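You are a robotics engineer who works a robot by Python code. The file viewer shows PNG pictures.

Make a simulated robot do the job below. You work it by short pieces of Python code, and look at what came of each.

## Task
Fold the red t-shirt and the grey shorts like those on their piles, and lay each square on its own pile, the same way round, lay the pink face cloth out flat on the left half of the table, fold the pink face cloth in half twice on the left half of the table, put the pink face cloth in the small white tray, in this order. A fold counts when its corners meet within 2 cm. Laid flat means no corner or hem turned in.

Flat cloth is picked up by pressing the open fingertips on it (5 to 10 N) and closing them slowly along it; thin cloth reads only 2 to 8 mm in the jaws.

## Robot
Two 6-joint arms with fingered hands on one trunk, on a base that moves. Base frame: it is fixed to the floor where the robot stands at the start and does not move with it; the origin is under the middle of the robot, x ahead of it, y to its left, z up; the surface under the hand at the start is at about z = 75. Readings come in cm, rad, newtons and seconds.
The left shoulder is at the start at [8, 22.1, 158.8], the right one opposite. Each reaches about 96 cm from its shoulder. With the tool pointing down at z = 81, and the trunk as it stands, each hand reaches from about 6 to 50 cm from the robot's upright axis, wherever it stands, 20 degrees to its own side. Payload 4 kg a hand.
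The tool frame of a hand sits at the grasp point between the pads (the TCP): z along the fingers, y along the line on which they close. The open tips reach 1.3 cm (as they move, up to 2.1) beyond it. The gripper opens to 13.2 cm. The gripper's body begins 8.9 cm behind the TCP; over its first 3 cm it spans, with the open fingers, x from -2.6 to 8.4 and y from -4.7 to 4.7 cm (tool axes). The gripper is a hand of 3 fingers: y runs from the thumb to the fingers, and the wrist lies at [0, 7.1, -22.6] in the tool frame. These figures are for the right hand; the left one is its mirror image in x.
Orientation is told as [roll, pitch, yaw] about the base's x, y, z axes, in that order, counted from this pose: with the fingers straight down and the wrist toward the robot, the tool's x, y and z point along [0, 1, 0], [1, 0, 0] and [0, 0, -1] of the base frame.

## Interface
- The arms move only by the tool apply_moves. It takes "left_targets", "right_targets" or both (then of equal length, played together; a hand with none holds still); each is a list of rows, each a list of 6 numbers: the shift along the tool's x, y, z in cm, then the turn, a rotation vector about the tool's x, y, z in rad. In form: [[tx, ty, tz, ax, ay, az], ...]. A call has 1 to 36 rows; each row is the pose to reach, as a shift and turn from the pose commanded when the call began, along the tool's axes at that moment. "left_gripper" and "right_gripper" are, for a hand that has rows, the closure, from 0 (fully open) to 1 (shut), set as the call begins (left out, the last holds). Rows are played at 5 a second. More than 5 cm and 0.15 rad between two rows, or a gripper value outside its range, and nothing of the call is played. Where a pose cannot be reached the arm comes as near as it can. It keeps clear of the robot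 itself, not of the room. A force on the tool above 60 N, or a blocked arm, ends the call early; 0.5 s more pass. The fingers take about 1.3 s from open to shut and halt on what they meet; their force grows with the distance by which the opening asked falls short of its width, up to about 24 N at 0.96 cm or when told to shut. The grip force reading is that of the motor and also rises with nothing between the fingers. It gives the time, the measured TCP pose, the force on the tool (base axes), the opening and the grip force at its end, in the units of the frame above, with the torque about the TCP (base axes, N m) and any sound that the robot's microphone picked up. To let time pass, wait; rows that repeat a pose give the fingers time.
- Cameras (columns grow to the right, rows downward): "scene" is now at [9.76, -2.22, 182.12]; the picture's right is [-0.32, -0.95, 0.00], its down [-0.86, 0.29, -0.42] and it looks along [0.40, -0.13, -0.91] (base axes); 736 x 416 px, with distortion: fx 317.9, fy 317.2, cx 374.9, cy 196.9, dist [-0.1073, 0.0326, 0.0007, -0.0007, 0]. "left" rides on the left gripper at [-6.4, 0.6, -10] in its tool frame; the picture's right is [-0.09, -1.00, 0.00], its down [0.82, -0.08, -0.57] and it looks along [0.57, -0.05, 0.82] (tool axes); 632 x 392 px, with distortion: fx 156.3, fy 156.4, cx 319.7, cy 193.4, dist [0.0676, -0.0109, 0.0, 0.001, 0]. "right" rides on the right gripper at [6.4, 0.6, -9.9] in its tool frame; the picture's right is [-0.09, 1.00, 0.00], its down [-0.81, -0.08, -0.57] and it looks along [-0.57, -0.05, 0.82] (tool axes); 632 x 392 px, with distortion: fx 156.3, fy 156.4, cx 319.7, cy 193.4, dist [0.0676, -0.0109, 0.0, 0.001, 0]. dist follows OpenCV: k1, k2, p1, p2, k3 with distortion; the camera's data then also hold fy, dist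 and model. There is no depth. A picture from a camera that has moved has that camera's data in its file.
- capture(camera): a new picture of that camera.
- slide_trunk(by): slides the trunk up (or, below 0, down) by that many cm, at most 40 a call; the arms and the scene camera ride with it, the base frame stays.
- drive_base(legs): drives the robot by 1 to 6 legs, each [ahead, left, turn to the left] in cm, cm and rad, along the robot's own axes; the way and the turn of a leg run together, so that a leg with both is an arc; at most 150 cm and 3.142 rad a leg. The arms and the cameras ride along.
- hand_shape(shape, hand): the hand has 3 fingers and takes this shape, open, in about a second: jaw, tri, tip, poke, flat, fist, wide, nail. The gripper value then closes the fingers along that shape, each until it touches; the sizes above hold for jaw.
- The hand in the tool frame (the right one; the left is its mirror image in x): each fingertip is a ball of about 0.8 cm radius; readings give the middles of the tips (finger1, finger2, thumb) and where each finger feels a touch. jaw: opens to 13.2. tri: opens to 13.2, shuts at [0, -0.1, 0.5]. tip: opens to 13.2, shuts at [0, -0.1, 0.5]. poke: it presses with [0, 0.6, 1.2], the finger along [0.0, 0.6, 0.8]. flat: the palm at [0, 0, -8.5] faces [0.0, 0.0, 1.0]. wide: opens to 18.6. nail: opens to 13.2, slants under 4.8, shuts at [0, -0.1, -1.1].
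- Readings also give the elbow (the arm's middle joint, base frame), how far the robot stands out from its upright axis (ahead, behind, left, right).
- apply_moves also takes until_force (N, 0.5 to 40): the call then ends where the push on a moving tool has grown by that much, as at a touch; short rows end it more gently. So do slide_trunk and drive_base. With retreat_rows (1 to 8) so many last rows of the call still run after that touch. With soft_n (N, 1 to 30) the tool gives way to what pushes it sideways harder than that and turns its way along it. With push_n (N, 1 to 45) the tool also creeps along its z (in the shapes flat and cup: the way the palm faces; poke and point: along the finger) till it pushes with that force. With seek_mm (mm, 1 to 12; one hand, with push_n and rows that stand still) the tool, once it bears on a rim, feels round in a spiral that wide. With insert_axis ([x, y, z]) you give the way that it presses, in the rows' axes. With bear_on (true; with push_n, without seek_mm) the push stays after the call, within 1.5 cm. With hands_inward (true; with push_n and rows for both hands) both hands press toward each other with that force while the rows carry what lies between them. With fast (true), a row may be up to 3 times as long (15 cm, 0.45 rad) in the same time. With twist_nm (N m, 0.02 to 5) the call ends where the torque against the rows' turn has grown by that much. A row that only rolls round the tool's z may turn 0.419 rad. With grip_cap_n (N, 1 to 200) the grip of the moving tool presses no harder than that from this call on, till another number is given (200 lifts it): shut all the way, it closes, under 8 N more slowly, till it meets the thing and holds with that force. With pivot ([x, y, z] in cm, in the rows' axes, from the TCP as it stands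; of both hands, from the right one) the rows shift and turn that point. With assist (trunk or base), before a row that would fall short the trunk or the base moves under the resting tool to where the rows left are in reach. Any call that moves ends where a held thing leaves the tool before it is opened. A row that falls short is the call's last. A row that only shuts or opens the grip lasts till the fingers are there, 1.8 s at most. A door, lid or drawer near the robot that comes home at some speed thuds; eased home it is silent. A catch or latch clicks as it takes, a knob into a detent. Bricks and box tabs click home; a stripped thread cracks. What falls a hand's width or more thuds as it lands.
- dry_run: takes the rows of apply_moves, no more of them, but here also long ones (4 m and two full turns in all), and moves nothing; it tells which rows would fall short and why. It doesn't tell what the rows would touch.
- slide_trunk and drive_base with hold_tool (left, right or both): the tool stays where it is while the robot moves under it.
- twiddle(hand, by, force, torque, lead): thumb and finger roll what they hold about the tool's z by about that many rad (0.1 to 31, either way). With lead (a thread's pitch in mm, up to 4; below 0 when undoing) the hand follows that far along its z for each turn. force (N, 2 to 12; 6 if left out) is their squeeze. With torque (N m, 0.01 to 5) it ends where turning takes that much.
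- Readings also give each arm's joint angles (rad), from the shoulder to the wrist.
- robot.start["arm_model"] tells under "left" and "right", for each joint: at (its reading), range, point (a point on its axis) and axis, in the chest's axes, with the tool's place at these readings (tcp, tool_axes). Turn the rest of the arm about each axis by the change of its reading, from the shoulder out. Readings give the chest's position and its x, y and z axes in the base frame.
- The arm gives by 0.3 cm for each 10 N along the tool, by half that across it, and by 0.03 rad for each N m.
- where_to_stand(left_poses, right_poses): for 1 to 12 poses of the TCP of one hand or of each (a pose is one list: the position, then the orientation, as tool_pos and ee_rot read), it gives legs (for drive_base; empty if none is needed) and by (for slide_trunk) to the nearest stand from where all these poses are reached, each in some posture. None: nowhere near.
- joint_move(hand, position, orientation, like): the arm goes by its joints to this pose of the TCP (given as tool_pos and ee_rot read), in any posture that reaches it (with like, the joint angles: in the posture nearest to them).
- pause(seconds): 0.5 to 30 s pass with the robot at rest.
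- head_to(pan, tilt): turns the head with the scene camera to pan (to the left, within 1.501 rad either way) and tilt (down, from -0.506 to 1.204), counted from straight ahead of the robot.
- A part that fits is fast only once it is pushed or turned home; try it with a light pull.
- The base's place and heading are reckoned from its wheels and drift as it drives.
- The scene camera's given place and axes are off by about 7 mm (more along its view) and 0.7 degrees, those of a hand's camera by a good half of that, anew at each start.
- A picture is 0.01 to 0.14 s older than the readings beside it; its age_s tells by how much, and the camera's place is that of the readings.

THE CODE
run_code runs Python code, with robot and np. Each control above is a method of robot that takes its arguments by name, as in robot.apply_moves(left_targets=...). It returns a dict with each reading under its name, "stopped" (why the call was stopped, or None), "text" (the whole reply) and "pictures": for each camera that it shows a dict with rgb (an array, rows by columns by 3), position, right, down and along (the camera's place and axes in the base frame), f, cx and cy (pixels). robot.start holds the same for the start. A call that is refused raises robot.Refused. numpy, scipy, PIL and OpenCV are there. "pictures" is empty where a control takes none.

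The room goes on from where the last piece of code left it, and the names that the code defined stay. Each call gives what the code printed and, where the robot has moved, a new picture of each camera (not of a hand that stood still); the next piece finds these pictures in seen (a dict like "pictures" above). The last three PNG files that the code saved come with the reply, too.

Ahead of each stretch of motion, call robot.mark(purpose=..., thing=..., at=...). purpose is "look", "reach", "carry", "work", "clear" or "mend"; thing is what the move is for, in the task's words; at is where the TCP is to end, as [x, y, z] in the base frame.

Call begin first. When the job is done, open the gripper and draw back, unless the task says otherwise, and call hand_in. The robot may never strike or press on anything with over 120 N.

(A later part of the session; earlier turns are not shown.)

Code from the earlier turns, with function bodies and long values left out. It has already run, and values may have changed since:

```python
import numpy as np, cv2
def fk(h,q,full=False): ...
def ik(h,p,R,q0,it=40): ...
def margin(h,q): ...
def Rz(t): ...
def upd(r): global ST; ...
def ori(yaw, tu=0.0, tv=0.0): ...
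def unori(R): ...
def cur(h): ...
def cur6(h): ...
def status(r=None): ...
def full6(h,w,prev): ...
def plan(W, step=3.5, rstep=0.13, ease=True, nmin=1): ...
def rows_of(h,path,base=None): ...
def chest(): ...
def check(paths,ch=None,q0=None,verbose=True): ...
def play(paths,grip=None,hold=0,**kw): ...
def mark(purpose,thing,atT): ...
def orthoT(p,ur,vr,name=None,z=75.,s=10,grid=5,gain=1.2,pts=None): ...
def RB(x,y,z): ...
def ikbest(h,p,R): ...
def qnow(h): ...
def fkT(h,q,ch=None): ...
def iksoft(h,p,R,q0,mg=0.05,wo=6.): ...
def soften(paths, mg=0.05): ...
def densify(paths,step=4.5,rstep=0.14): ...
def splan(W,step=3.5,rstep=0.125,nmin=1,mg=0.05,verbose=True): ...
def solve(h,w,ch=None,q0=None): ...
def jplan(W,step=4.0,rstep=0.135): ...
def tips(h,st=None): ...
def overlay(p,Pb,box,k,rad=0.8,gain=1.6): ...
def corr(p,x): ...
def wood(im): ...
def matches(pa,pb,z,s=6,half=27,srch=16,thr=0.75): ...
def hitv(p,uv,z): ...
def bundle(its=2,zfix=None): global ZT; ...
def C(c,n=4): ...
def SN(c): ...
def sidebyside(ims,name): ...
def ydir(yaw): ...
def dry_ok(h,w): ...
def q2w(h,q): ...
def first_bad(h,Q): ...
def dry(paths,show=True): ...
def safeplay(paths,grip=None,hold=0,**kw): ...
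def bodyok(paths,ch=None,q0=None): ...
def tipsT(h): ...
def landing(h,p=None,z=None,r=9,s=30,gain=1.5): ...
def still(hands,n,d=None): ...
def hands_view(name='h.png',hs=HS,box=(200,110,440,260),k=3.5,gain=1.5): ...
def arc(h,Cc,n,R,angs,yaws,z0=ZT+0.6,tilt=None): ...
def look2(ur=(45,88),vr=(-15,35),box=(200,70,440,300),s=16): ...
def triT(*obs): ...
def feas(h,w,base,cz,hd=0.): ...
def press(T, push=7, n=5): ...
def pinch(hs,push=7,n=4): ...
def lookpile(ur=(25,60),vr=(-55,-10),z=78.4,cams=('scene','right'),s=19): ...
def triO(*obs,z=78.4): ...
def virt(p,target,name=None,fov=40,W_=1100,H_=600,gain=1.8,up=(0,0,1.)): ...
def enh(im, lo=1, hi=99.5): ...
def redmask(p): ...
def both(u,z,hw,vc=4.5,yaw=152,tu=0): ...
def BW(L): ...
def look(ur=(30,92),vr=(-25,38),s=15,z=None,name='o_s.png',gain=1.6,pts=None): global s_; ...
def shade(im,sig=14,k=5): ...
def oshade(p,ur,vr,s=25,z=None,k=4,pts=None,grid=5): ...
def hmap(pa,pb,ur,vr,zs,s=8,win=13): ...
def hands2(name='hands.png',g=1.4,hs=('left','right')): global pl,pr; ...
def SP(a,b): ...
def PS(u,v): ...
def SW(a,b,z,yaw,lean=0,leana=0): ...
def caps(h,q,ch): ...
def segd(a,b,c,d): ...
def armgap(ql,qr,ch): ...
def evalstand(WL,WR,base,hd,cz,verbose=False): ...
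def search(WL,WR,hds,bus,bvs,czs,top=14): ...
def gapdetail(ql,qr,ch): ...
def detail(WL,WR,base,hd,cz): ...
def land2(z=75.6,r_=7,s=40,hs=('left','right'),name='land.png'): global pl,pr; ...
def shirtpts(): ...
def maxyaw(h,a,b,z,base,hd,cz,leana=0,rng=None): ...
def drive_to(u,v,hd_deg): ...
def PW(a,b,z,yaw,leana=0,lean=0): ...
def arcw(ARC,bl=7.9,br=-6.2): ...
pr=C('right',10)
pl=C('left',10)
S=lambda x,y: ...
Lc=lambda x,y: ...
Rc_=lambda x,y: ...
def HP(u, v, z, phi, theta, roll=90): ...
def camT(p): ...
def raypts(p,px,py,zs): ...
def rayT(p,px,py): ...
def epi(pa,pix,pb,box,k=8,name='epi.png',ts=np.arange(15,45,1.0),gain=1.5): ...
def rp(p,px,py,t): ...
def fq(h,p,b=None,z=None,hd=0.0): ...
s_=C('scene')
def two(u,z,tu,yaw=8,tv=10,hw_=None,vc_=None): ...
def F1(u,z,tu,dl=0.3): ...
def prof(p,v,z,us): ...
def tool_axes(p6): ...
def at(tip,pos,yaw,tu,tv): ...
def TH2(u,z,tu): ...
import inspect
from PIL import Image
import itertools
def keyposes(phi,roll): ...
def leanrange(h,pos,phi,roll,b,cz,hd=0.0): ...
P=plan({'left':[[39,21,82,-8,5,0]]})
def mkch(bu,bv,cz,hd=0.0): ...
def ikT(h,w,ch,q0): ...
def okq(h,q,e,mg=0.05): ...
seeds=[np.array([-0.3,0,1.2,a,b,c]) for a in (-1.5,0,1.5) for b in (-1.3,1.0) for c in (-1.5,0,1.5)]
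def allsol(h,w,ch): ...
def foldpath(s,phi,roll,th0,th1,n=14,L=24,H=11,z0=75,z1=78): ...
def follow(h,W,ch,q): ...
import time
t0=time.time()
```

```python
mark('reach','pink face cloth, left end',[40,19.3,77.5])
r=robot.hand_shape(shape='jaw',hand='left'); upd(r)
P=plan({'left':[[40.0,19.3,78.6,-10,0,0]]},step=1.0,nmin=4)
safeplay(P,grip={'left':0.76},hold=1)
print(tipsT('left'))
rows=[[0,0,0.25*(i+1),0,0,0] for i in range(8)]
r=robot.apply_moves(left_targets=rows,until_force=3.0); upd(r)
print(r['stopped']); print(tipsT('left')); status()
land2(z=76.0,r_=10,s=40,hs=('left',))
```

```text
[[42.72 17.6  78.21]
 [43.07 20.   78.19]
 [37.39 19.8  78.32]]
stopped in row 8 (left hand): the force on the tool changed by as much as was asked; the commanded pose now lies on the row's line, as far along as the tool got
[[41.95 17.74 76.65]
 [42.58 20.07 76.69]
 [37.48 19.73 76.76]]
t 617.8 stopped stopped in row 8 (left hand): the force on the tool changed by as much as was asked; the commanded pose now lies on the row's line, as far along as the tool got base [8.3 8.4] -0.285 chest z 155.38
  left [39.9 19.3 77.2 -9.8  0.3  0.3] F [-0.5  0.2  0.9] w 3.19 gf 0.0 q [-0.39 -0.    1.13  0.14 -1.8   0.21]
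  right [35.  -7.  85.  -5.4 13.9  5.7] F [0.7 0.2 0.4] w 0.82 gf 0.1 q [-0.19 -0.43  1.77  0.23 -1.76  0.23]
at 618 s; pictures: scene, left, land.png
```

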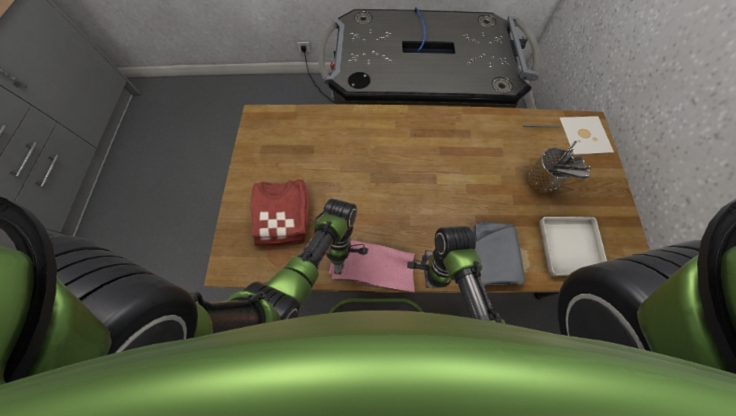

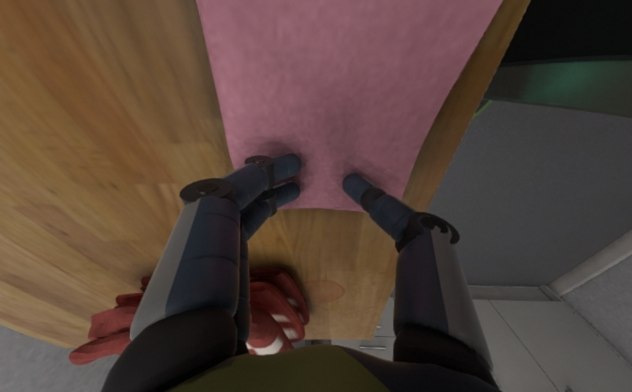

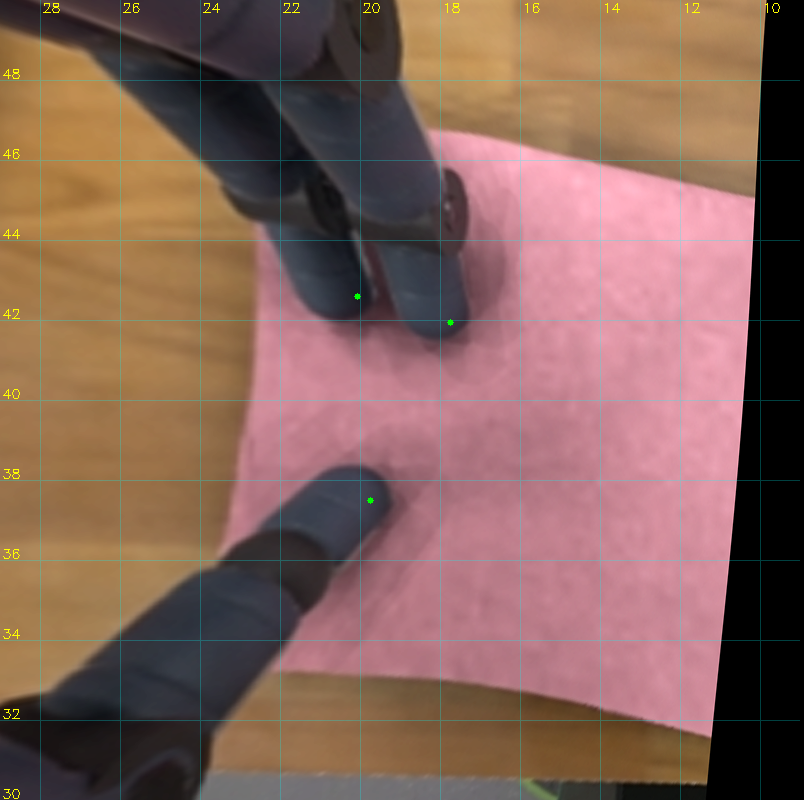

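```python
mark('work','pink face cloth, slide left end to the table edge',[35.2,19.8,77.1])
P=plan({'left':[[35.2,19.8,77.1,1,0,0]]},step=0.8)
check(P)
safeplay(P,push_n=3.5)
print(tipsT('left')); status()
land2(z=76.0,r_=10,s=40,hs=('left',))
look((20,55),(-15,35),16,z=75.8)
```

```text
chk left n 8 err 0.01 margin [1.48 1.01 1.12 2.6  0.19 2.63] maxdq [0.   0.02 0.03 0.02 0.02 0.03] |q5|min 1.79 elbow zmin 118 qend [-0.39 -0.14  1.28  0.26 -1.79  0.38]
[[37.94 18.76 76.47]
 [37.87 21.12 76.47]
 [32.92 19.85 76.55]]
t 620.0 stopped None base [8.3 8.4] -0.285 chest z 155.39
  left [35.4 19.9 77.   0.8  0.3 -0.1] F [1.5 0.5 3.2] w 3.19 gf 0.1 q [-0.39 -0.14  1.26  0.26 -1.77  0.37]
  right [35.  -7.  85.  -5.4 13.9  5.7] F [-0.6  0.1  0.2] w 0.82 gf 0.1 q [-0.19 -0.43  1.77  0.23 -1.76  0.23]
at 620 s; pictures: scene, left, land.png, o_s.png
```

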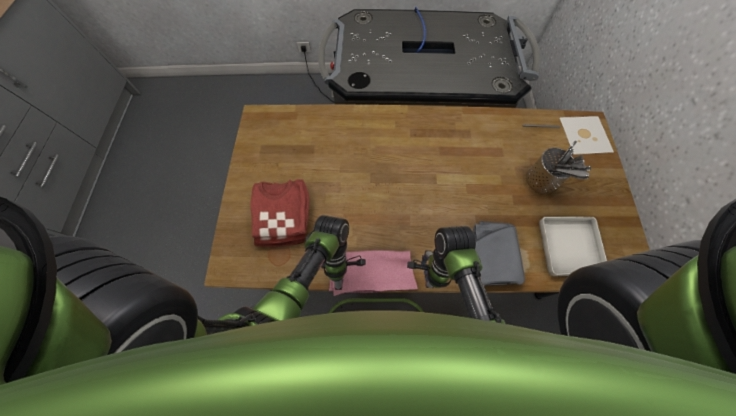

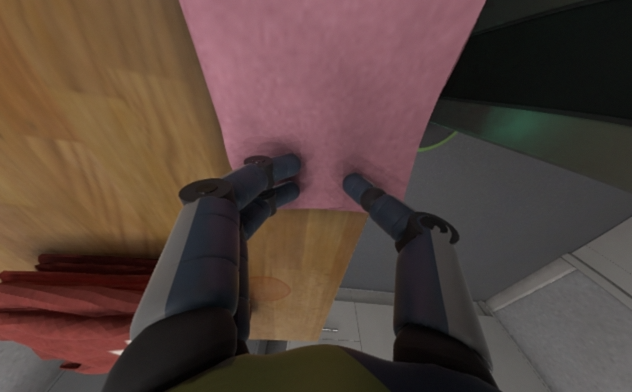

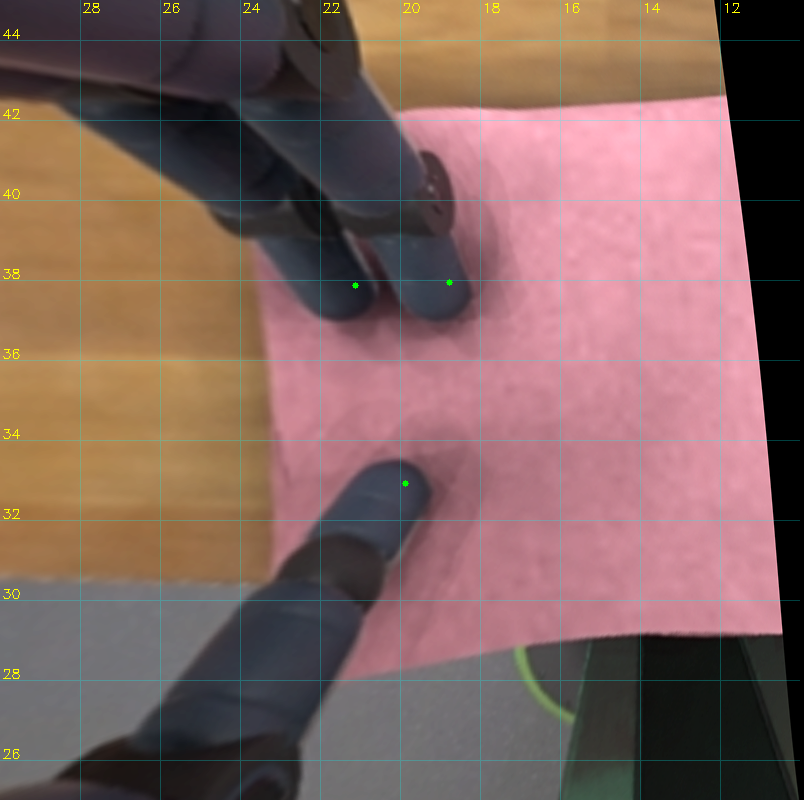

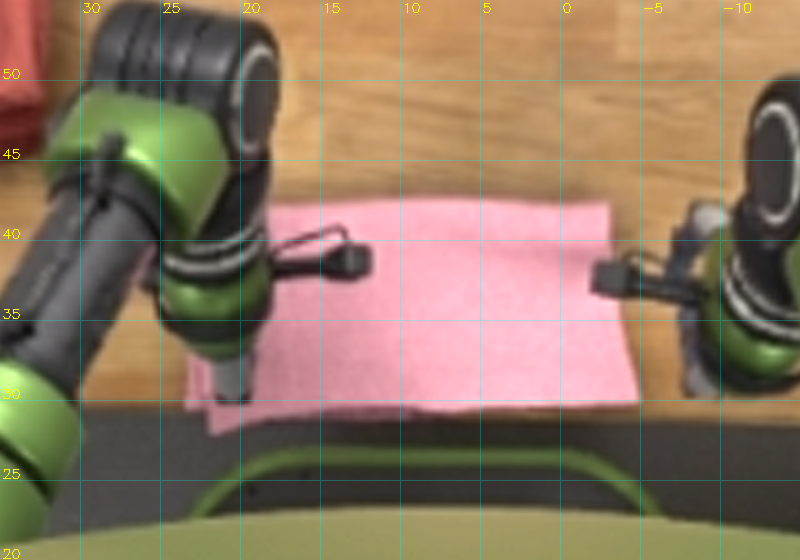

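```python
mark('clear','pink face cloth',[35,21,83])
P=plan({'left':[[35.4,19.9,79,1,0,0],[35.4,21,83,1,10,0]]},step=2)
safeplay(P)
land2(z=76.0,r_=11,s=36,hs=('left',),name='land0.png'); pl0=pl
for cz in (148,155.4):
    ch=mkch(-8,8.4,cz)
    for h,p0,p1 in (('left',[19,21,83,1,10,0],HP(28.5,21,75,0,75,0)),('right',[18.7,-7,85,-5,14,6],HP(25,-4,76.5,10,72,0))):
        W=[np.array(p0)*(1-t)+np.array(p1)*t for t in np.linspace(0,1,12)]
        Q,ok=follow(h,W,ch,qnow(h)); print(cz,h,ok,len(Q),Q[-1], np.abs(np.array(Q)[:,4]).min())
```

```text
Traceback (most recent call last):
  File "code252", line 9, in <module>
    Q,ok=follow(h,W,ch,qnow(h)); print(cz,h,ok,len(Q),Q[-1], np.abs(np.array(Q)[:,4]).min())
                                                      ~^^^^
IndexError: list index out of range
at 621 s; pictures: scene, left, land0.png
```

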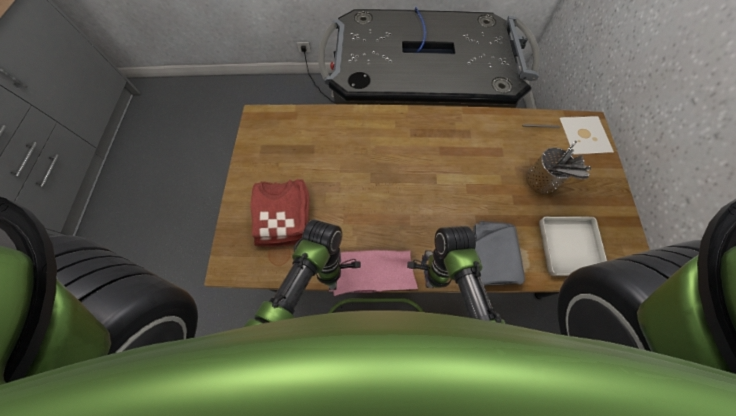

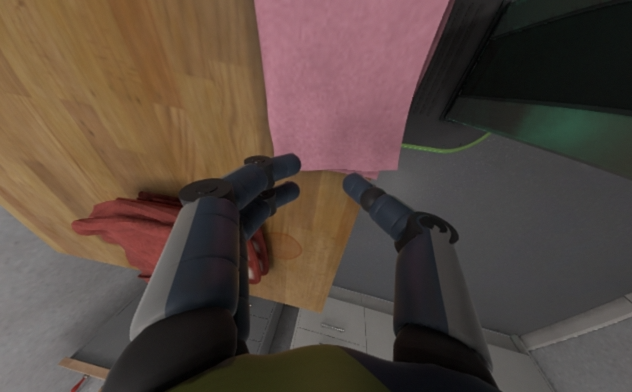

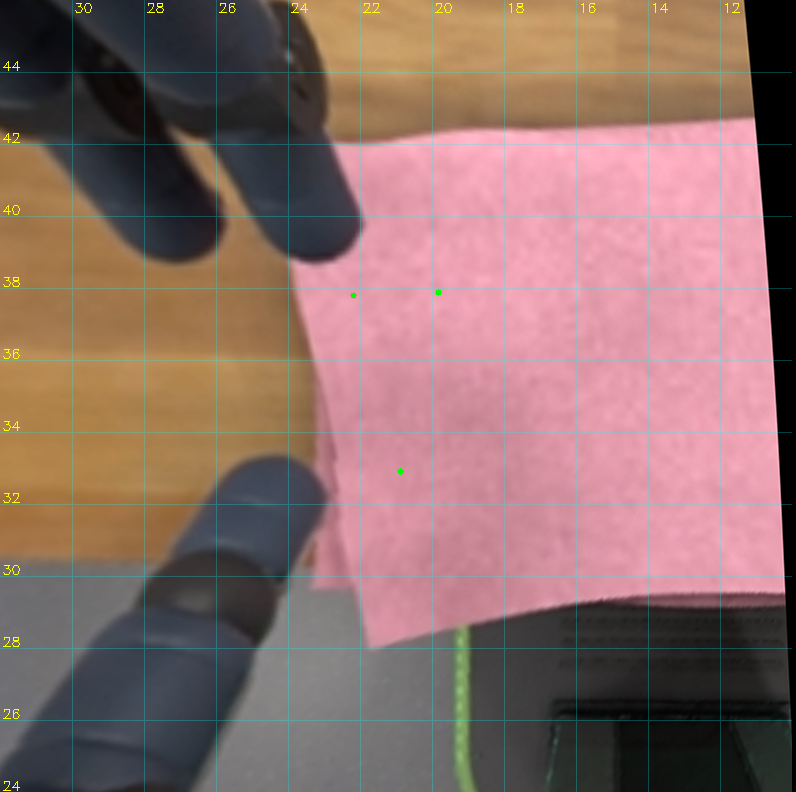

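```python
for bu in (-6,-12):
    ch=mkch(bu,8.4,155.4); du=bu-8.3
    for h,p1 in (('left',HP(28.5,21,75,0,75,0)),('right',HP(25,-4,76.5,10,72,0))):
        p0=np.array(cur6(h)); p0[0]+=du
        W=[np.array(p0)*(1-t)+np.array(p1)*t for t in np.linspace(0,1,12)]
        Q,ok=follow(h,W,ch,qnow(h)); print(bu,h,ok,len(Q),Q[-1], np.abs(np.array(Q)[:,4]).min())
        for th in (60,70,80,90):
            q,e=ikT(h,HP(p1[0],p1[1],p1[2],p1[3],th,0),ch,Q[-1]); print('   ',th,q,round(e,2))
```

```text
-6 left True 12 [-0.96 -0.22  0.82 -1.18 -0.53  1.99] 0.5312631042370589
    60 [-0.73 -0.31  1.13 -0.42 -0.59  1.05] 0.01
    70 [-0.88 -0.27  0.95 -0.9  -0.51  1.65] 0.02
    80 [-1.04 -0.15  0.64 -1.43 -0.59  2.32] 0.0
    90 [-1.16 -0.07  0.43 -1.65 -0.74  2.66] 2.01
-6 right True 12 [-0.98 -0.39  1.06 -1.   -0.47  1.68] 0.4569510874376357
    60 [-0.74 -0.44  1.26 -0.35 -0.56  0.84] 0.0
    70 [-0.94 -0.4   1.1  -0.88 -0.46  1.52] 0.0
    80 [-1.17 -0.31  0.86 -1.39 -0.58  2.23] 0.0
    90 [-1.41 -0.02  0.22 -1.74 -0.82  2.89] 0.02
-12 left True 12 [-0.65 -0.12  0.74 -1.28 -0.37  1.82] 0.3670086460146431
    60 [-0.52 -0.2   1.04 -0.32 -0.56  0.77] 0.0
    70 [-0.6  -0.16  0.87 -0.84 -0.39  1.34] 0.0
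    80 [-0.69 -0.04  0.53 -1.75 -0.43  2.33] 0.02
    90 [-0.75 -0.04  0.47 -2.07 -0.56  2.69] 3.07
-12 right True 12 [-0.55 -0.3   1.01 -0.81 -0.27  1.11] 0.2691116492175608
    60 [-0.47 -0.33  1.2  -0.19 -0.55  0.44] 0.0
    70 [-0.54 -0.31  1.05 -0.62 -0.3   0.92] 0.0
    80 [-0.61 -0.24  0.81 -1.82 -0.28  2.17] 0.01
    90 [-0.68 -0.    0.26 -2.48 -0.64  2.94] 0.33
at 621 s; pictures: none, as the robot has not moved
```

```python
mark('reach','pink face cloth, top left corner',[27,20.6,76.5])
drive_to(-6,8.4,0)
def tipvec(h,i):
    return np.array(ST[h+'_fingertips'][i],float)
TH73=np.array([0,-2.65,1.0])
pL=at(TH73,[27.0,20.6,74.0],0,67,0)
pR=HP(24.5,-4,76.8,10,66,0)
print(pL,pR)
P=plan({'left':[pL],'right':[pR]},step=2.5,rstep=0.11)
check(P); print(bodyok(P))
safeplay(P,grip={'left':0.73,'right':0.73})
status(); print(tipsT('left'),tipvec('left',2))
hands2()
```

```text
leg [-14.41   0.04   0.  ]
[np.float64(27.114932637044134), np.float64(20.6), np.float64(76.83006899013824), 0, 67, 0] [24.5, -4, 76.8, 10, np.float64(64.99731169880573), np.float64(11.460779726017401)]
 chk left n 11 err 0.02 margin [0.96 0.71 0.91 2.2  0.25 1.58] maxdq [0.07 0.03 0.1  0.18 0.14 0.21] |q5|min 0.61 elbow zmin 119 qend [-0.91 -0.35  1.16 -0.66 -0.61  1.42]
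 chk right n 11 err 0.02 margin [1.03 0.61 0.79 2.25 0.29 1.83] maxdq [0.11 0.03 0.11 0.21 0.16 0.26] |q5|min 0.49 elbow zmin 120 qend [-0.84 -0.44  1.21 -0.61 -0.49  1.17]
True
t 626.2 stopped None base [-6.5  8.3] -0.288 chest z 155.39
  left [27.3 20.6 76.8  0.1 67.   0.1] F [-1.2  0.9  0.5] w 3.5 gf 0.0 q [-0.9  -0.34  1.14 -0.68 -0.6   1.43]
  right [24.5 -3.9 77.  10.1 64.8 11.5] F [-0.5 -0.2  0.8] w 3.42 gf 0.0 q [-0.86 -0.44  1.2  -0.62 -0.49  1.2 ]
[[28.77 19.49 78.87]
 [28.8  21.84 78.95]
 [26.6  20.7  74.24]] [ 0.06 -2.63  0.38]
at 626 s; pictures: scene, right, left, hands.png
```

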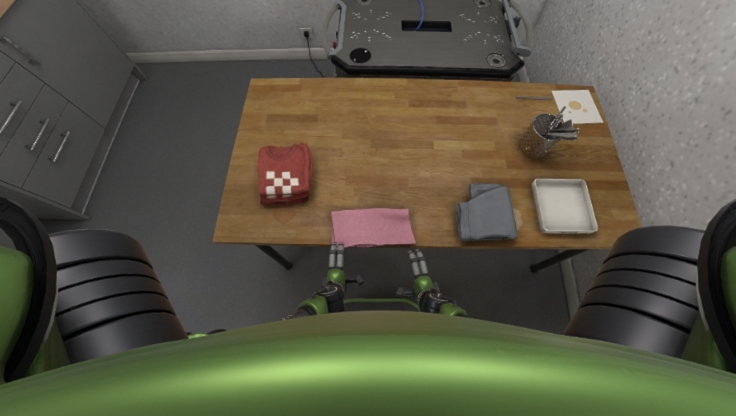

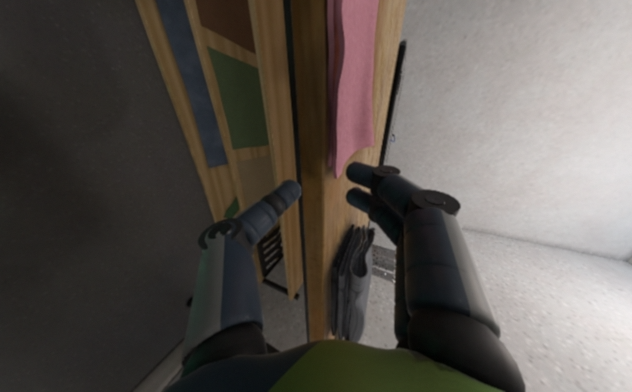

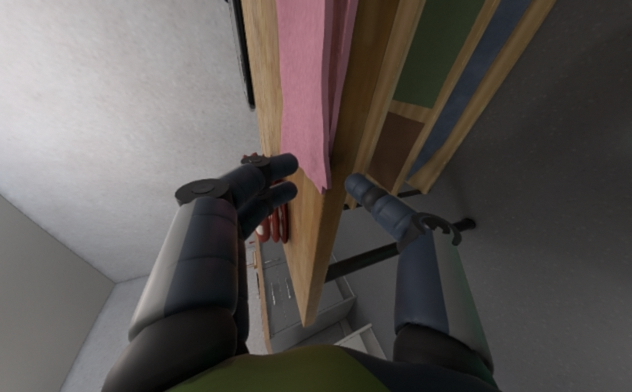

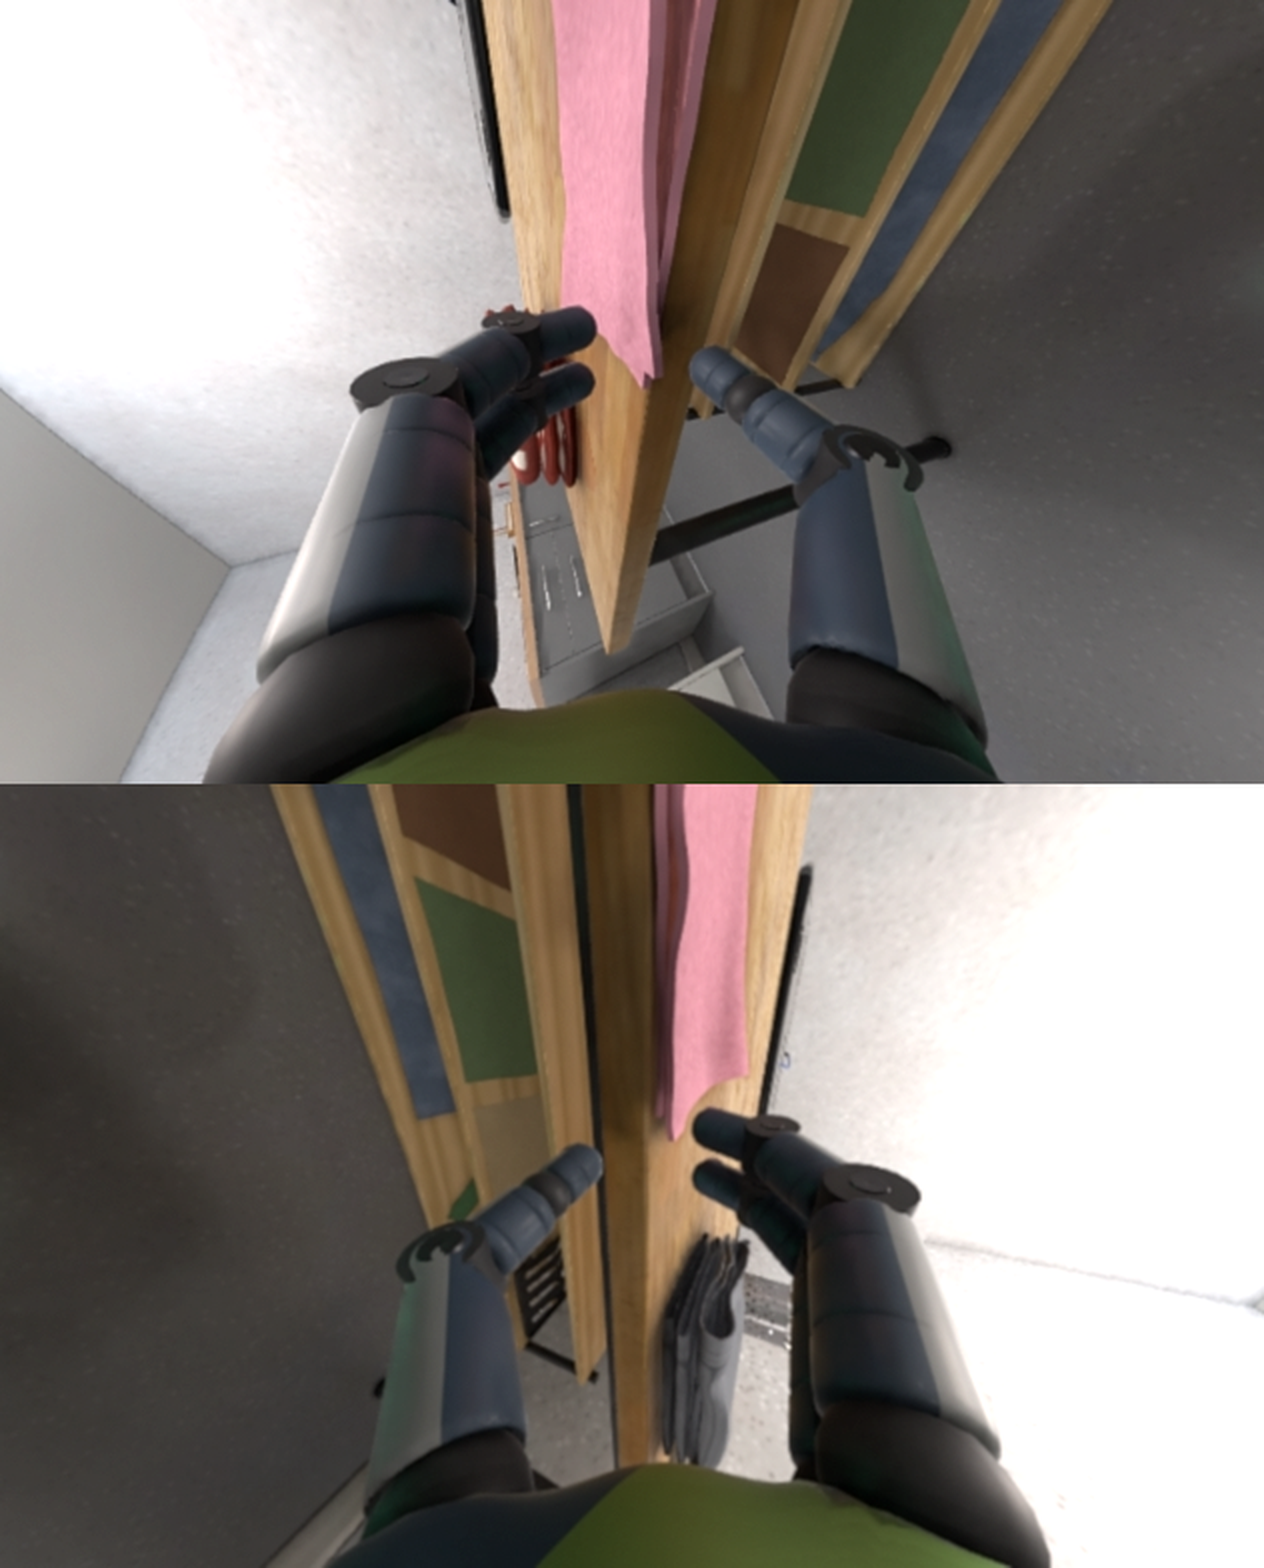

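```python
a=virt(pl,[29,18.5,75.8],fov=55,W_=1300,H_=420,gain=1.5)
b=virt(pr,[30,-0.5,75.8],fov=50,W_=1300,H_=420,gain=1.5)
Image.fromarray(np.vstack([a,b])).save('v2.png')
look((20,50),(-12,30),22,z=75.8)
print(camT(pl),camT(pr))
print(tipvec('left',0),tipvec('left',1),tipvec('left',2))
```

```text
[18.39 14.64 81.4 ] [14.15  0.92 81.31]
[-1.16  2.47  0.56] [1.19 2.56 0.56] [ 0.06 -2.63  0.38]
at 626 s; pictures: v2.png, o_s.png
```

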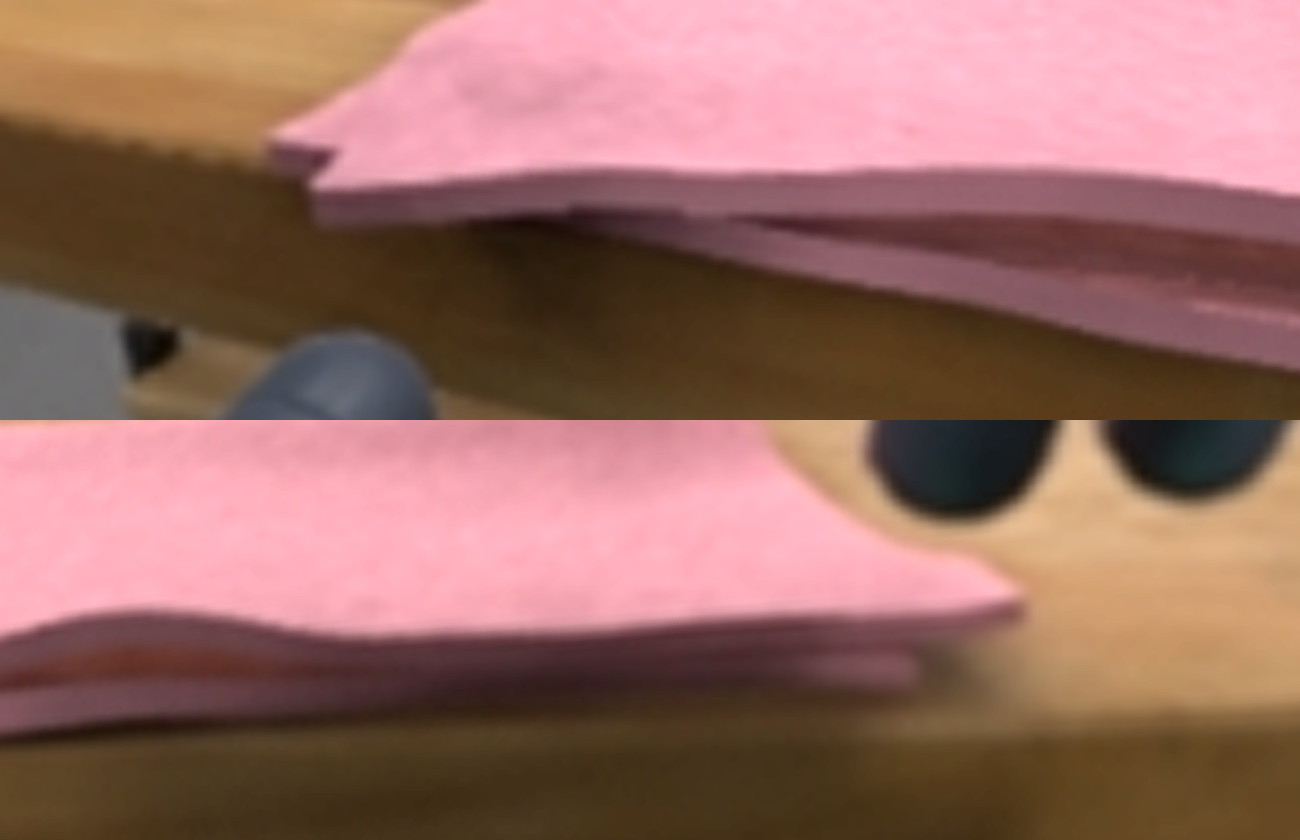

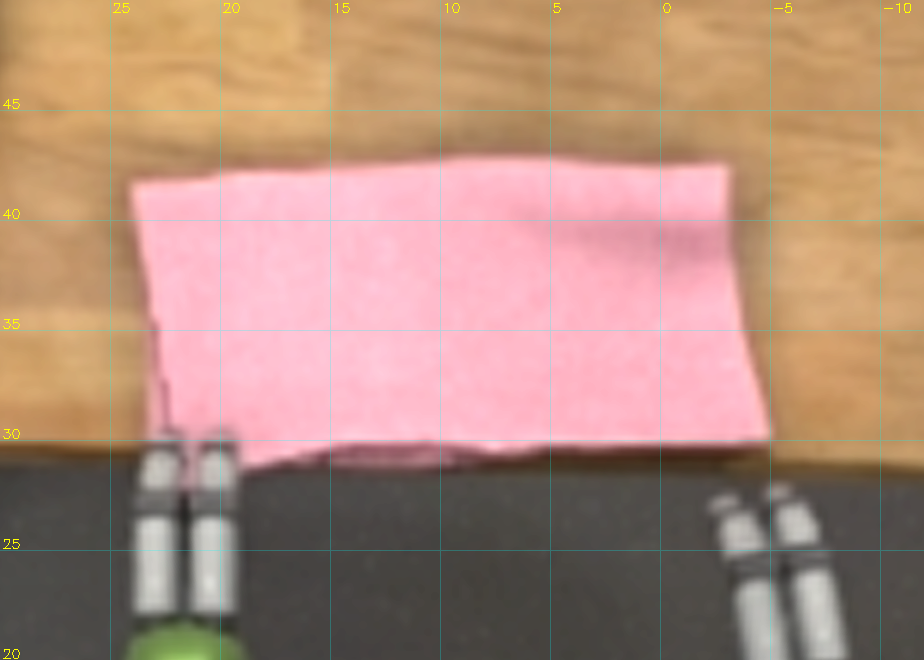

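```python
def vray(p,target,fov,W_,H_,x,y,up=(0,0,1.0)):
    c=camT(p); f=(W_/2)/np.tan(np.radians(fov/2))
    a=np.array(target,float)-c; a/=np.linalg.norm(a)
    r_=np.cross(a,np.array(up)); r_/=np.linalg.norm(r_); d=np.cross(a,r_)
    v=a+r_*(x-W_/2)/f+d*(y-H_/2)/f
    return c,v/np.linalg.norm(v)
def atz(cr,z): c,v=cr; return c+v*(z-c[2])/v[2]
def atu(cr,u): c,v=cr; return c+v*(u-c[0])/v[0]
def closest(c1,c2):
    (a,u_),(b,w_)=c1,c2
    t=np.linalg.lstsq(np.c_[u_,-w_],b-a,rcond=None)[0]; p1=a+t[0]*u_; p2=b+t[1]*w_
    return (p1+p2)/2,np.linalg.norm(p1-p2)
VL=lambda x,y: vray(pl,[29,18.5,75.8],55,1300,420,x,y)
print('table edge',atz(VL(100,142),75.19),atz(VL(250,165),75.19))
def thru(p,P): c=camT(p); v=np.array(P,float)-c; return c,v/np.linalg.norm(v)
print('top corner',closest(VL(312,188),thru(pl0,[28.0,21.75,76.0])))
print('bottom corner',closest(VL(268,140),thru(pl0,[29.65,23.3,76.0])))
print('thumb',closest(VL(350,415),thru(s_,tipsT('left')[2])), tipsT('left')[2])
VR=lambda x,y: vray(pr,[30,-0.5,75.8],50,1300,420,x,y)
print('edge R',atz(VR(900,308),75.19))
print('top R',closest(VR(1022,178),thru(s_,[30.0,-5.0,75.8])))
print('bottom R', atz(VR(915,232),75.65))
```

```text
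table edge [29.6  26.08 75.19] [29.65 23.87 75.19]
top corner (array([27.98, 21.77, 75.96]), np.float64(0.016028165286453712))
bottom corner (array([29.55, 23.48, 75.62]), np.float64(0.012131168955281161))
thumb (array([26.58, 20.67, 74.38]), np.float64(0.035844942027359224)) [26.6  20.7  74.24]
edge R [28.18 -3.14 75.19]
top R (array([29.9 , -5.  , 76.11]), np.float64(0.09504352034006353))
bottom R [29.36 -3.6  75.65]
at 626 s; pictures: none, as the robot has not moved
```

```python
TH73=np.array([0.06,-2.63,0.38])
off=np.array(cur6('left')[:3])-tipsT('left')[2]
def byth(u,v,z): return [u+off[0]-0.1,v+off[1],z+off[2],0,67,0]
mark('reach','pink face cloth, top left corner',byth(29.5,20.7,76.9)[:3])
W=[byth(28.6,20.7,74.2),byth(28.68,20.7,75.0),byth(28.7,20.7,75.9),byth(28.98,20.7,76.45),byth(29.55,20.7,76.9)]
P=plan({'left':W},step=0.55)
safeplay(P,until_force=4)
status(); print(tipsT('left'))
pl=C('left')
a=virt(pl,[30,19.5,77.3],fov=60,W_=1300,H_=700,gain=1.5,name='v2.png')
```

```text
t 628.8 stopped None base [-6.5  8.3] -0.288 chest z 155.39
  left [30.  20.5 79.5  0.1 67.   0.1] F [ 0.1  0.1 -1. ] w 3.5 gf 0.0 q [-0.76 -0.36  1.26 -0.56 -0.62  1.17]
  right [24.6 -3.9 77.   9.9 64.8 11.2] F [-0.2 -0.5  0. ] w 3.42 gf 0.1 q [-0.86 -0.44  1.2  -0.62 -0.49  1.19]
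[[31.51 19.31 81.53]
 [31.54 21.66 81.62]
 [29.35 20.52 76.91]]
at 629 s; pictures: scene, left, v2.png
```

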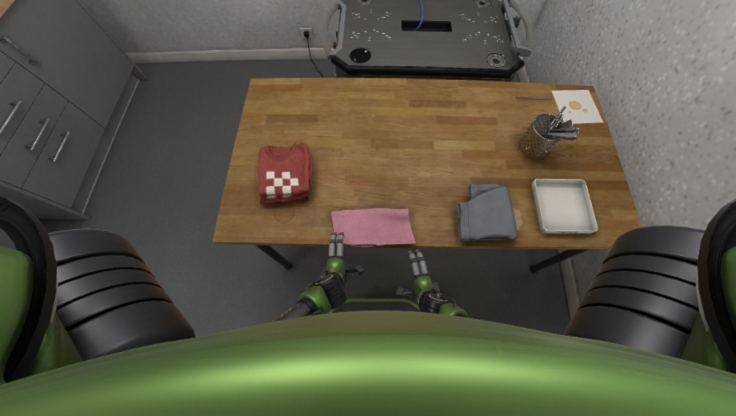

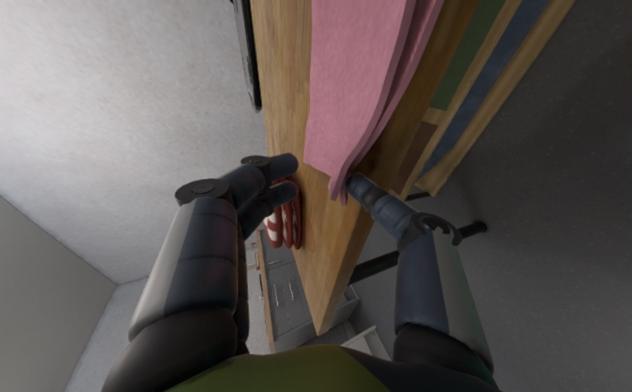

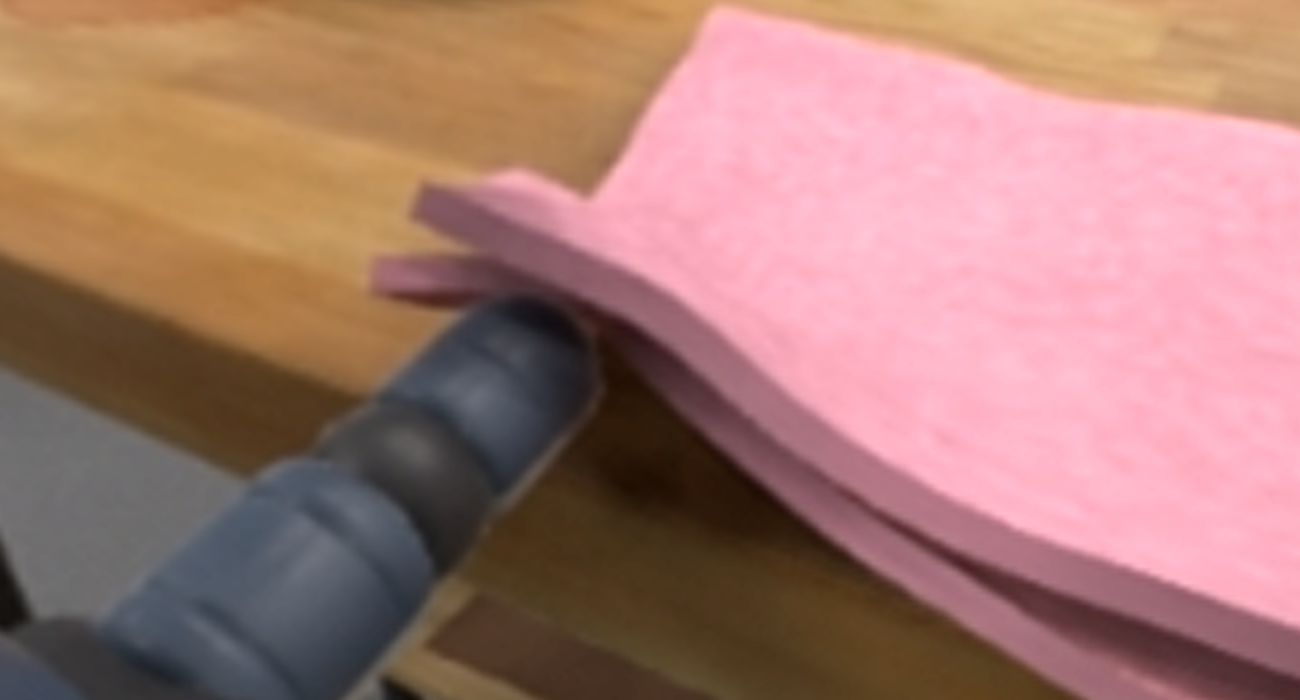

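```python
VL=lambda x,y: vray(pl,[30,19.5,77.3],60,1300,700,x,y)
def atv(cr,v_): c,v=cr; return c+v*(v_-c[1])/v[1]
for v_ in (21.5,21.8,22.1): print('top corner',v_,atv(VL(428,182),v_), atv(VL(412,215),v_))
for v_ in (23.0,23.3,23.5): print('bottom corner',v_,atv(VL(373,258),v_))
print('thumb centre px ray',atv(VL(530,365),20.52))
look((22,46),(10,30),36,z=78)
print(camT(pl))
```

```text
top corner 21.5 [29.05 21.5  79.24] [28.75 21.5  79.  ]
top corner 21.8 [29.4  21.8  79.02] [29.09 21.8  78.78]
top corner 22.1 [29.74 22.1  78.81] [29.42 22.1  78.55]
bottom corner 23.0 [29.67 23.   77.66]
bottom corner 23.3 [29.97 23.3  77.43]
bottom corner 23.5 [30.18 23.5  77.27]
thumb centre px ray [29.19 20.52 77.26]
[21.14 14.67 84.14]
at 629 s; pictures: o_s.png
```

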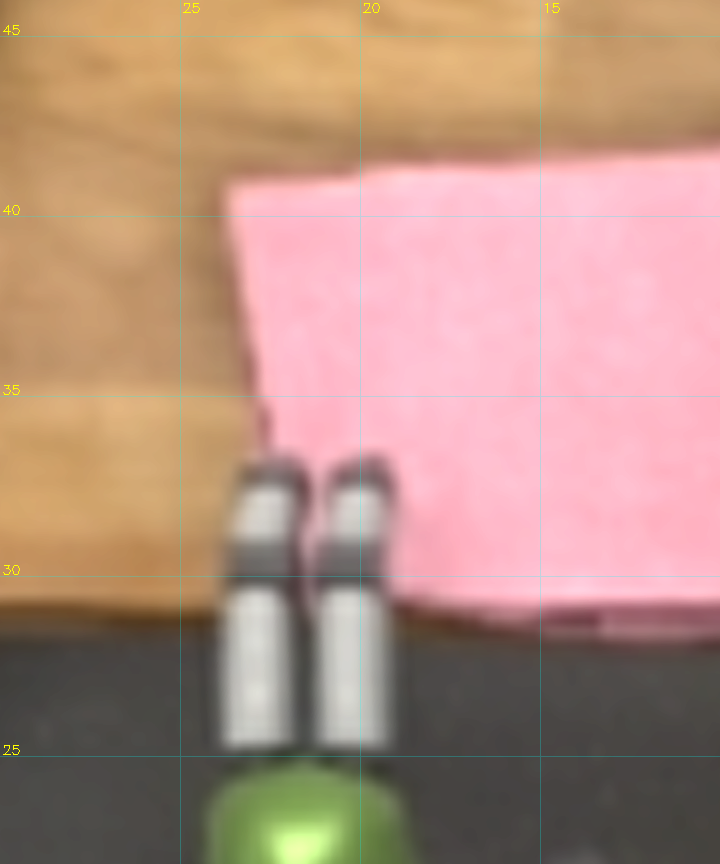

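```python
c=cur6('left')
mark('mend','pink face cloth, top left corner',[c[0]-0.7,c[1],c[2]])
P=plan({'left':[[c[0]-0.72,c[1]+0.1,c[2]+0.0,0,67,0]]},step=0.25)
safeplay(P,hold=1)
status(); print(tipsT('left'))
pl=C('left')
a=virt(pl,[30,19.5,77.3],fov=60,W_=1300,H_=700,gain=1.5,name='v2.png')
```

```text
t 630.2 stopped None base [-6.5  8.3] -0.288 chest z 155.39
  left [29.5 20.7 79.6  0.2 67.   0.2] F [ 0.  -0.5 -0.1] w 3.5 gf 0.0 q [-0.78 -0.38  1.27 -0.57 -0.63  1.2 ]
  right [24.5 -3.9 77.   9.9 64.8 11.2] F [0.  0.2 0.7] w 3.42 gf 0.0 q [-0.86 -0.44  1.2  -0.62 -0.49  1.19]
[[30.96 19.53 81.61]
 [30.98 21.88 81.69]
 [28.79 20.74 76.98]]
at 630 s; pictures: scene, left, v2.png
```

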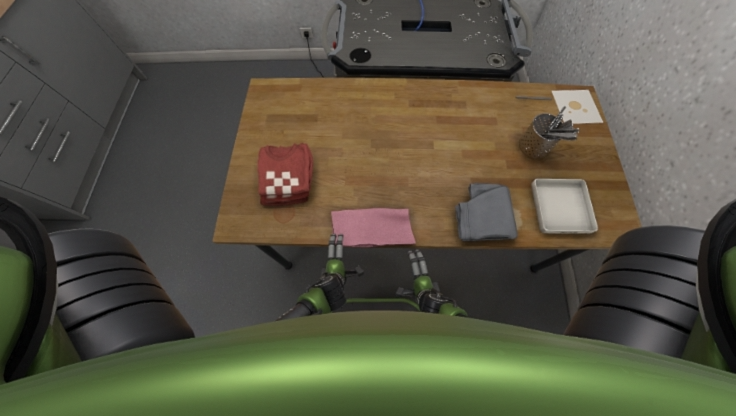

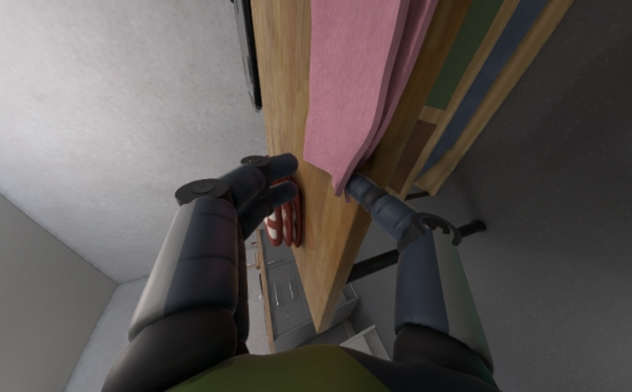

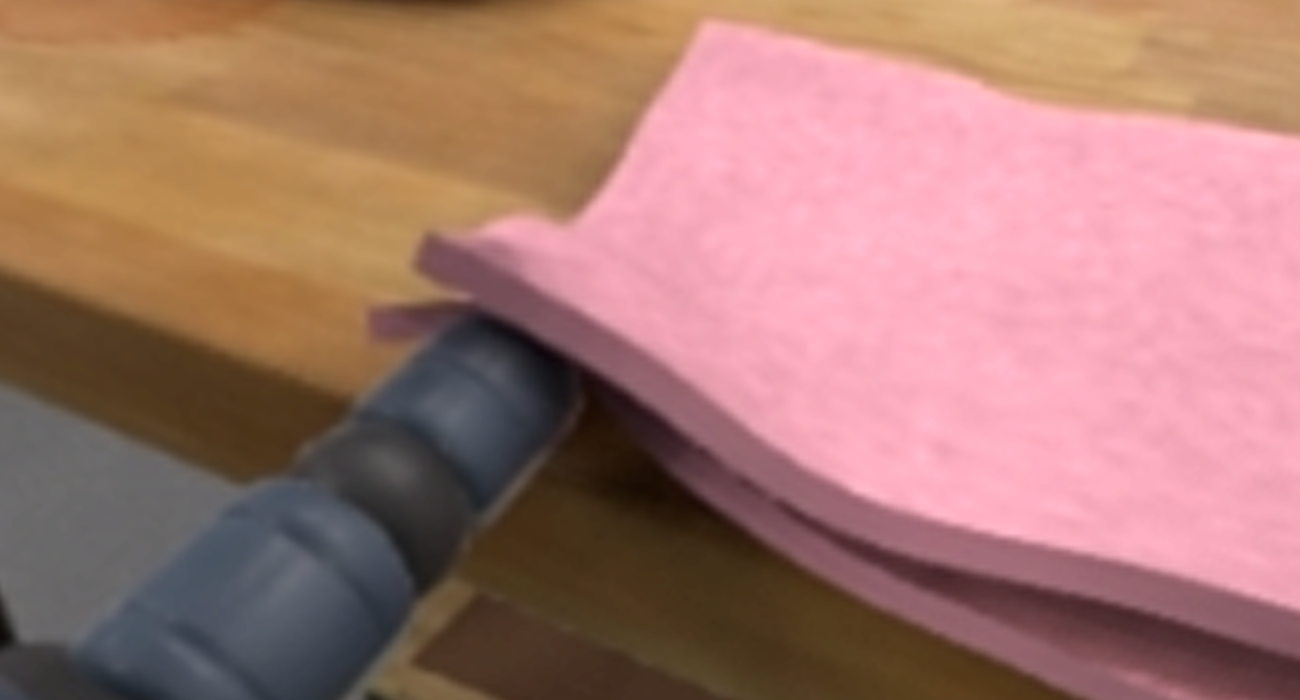

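```python
c=cur6('left')
P=plan({'left':[[c[0]-0.55,c[1]+0.05,c[2]+0.05,0,67,0]]},step=0.25)
safeplay(P,hold=1)
status(); print(tipsT('left'))
pl=C('left')
a=virt(pl,[30,19.5,77.3],fov=60,W_=1300,H_=700,gain=1.5,name='v2.png')
```

```text
t 631.2 stopped None base [-6.5  8.3] -0.288 chest z 155.39
  left [28.9 20.7 79.5 -0.3 66.9 -0.3] F [-0.1  0.6  0.1] w 3.5 gf 0.1 q [-0.8  -0.39  1.28 -0.57 -0.63  1.21]
  right [24.5 -3.9 77.   9.9 64.8 11.2] F [0.3 0.4 0.5] w 3.42 gf 0.0 q [-0.86 -0.44  1.2  -0.62 -0.49  1.19]
[[30.35 19.49 81.59]
 [30.4  21.84 81.68]
 [28.19 20.72 76.97]]
at 631 s; pictures: scene, left, v2.png
```

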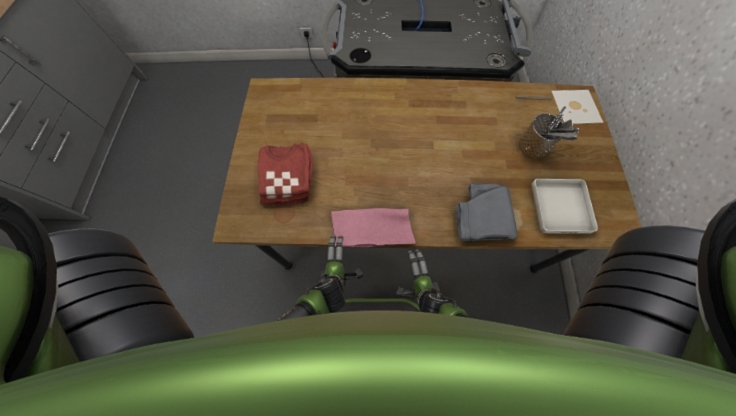

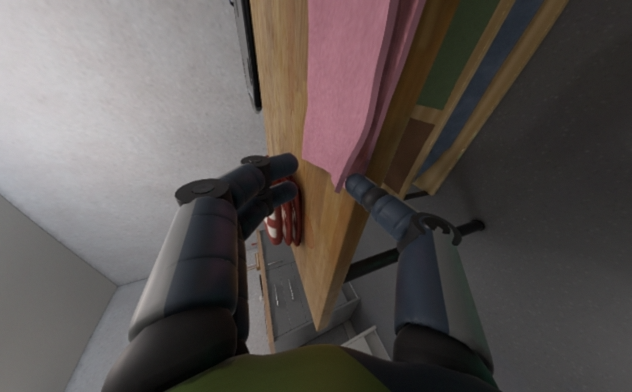

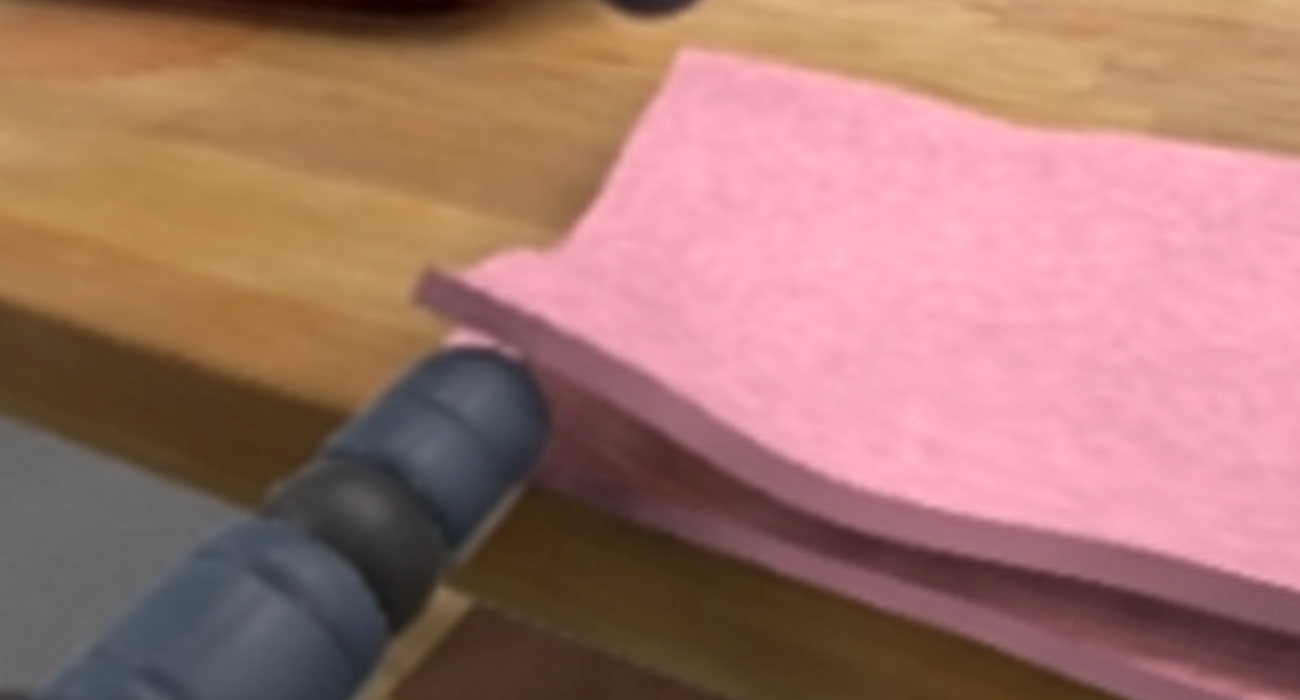

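```python
c=cur6('left')
mark('reach','pink face cloth, top left corner',[c[0]+1.3,c[1],c[2]-0.25])
P=plan({'left':[[c[0]+0.5,c[1]-0.1,c[2]-0.25,0,67,0],[c[0]+1.35,c[1]-0.15,c[2]-0.28,0,67,0]]},step=0.7)
safeplay(P,hold=1)
status(); print(tipsT('left'))
pl=C('left')
a=virt(pl,[30,19.5,77.3],fov=60,W_=1300,H_=700,gain=1.5,name='v2.png')
```

```text
t 632.4 stopped None base [-6.5  8.3] -0.288 chest z 155.39
  left [30.3 20.7 79.2  0.1 66.9 -0. ] F [-0.6  0.3  0.2] w 3.5 gf 0.1 q [-0.74 -0.36  1.25 -0.56 -0.61  1.16]
  right [24.6 -3.9 77.   9.9 64.8 11.2] F [-0.3 -0.6 -0.6] w 3.42 gf 0.1 q [-0.86 -0.44  1.2  -0.62 -0.49  1.19]
[[31.79 19.51 81.2 ]
 [31.83 21.86 81.28]
 [29.63 20.73 76.58]]
at 633 s; pictures: scene, left, v2.png
```

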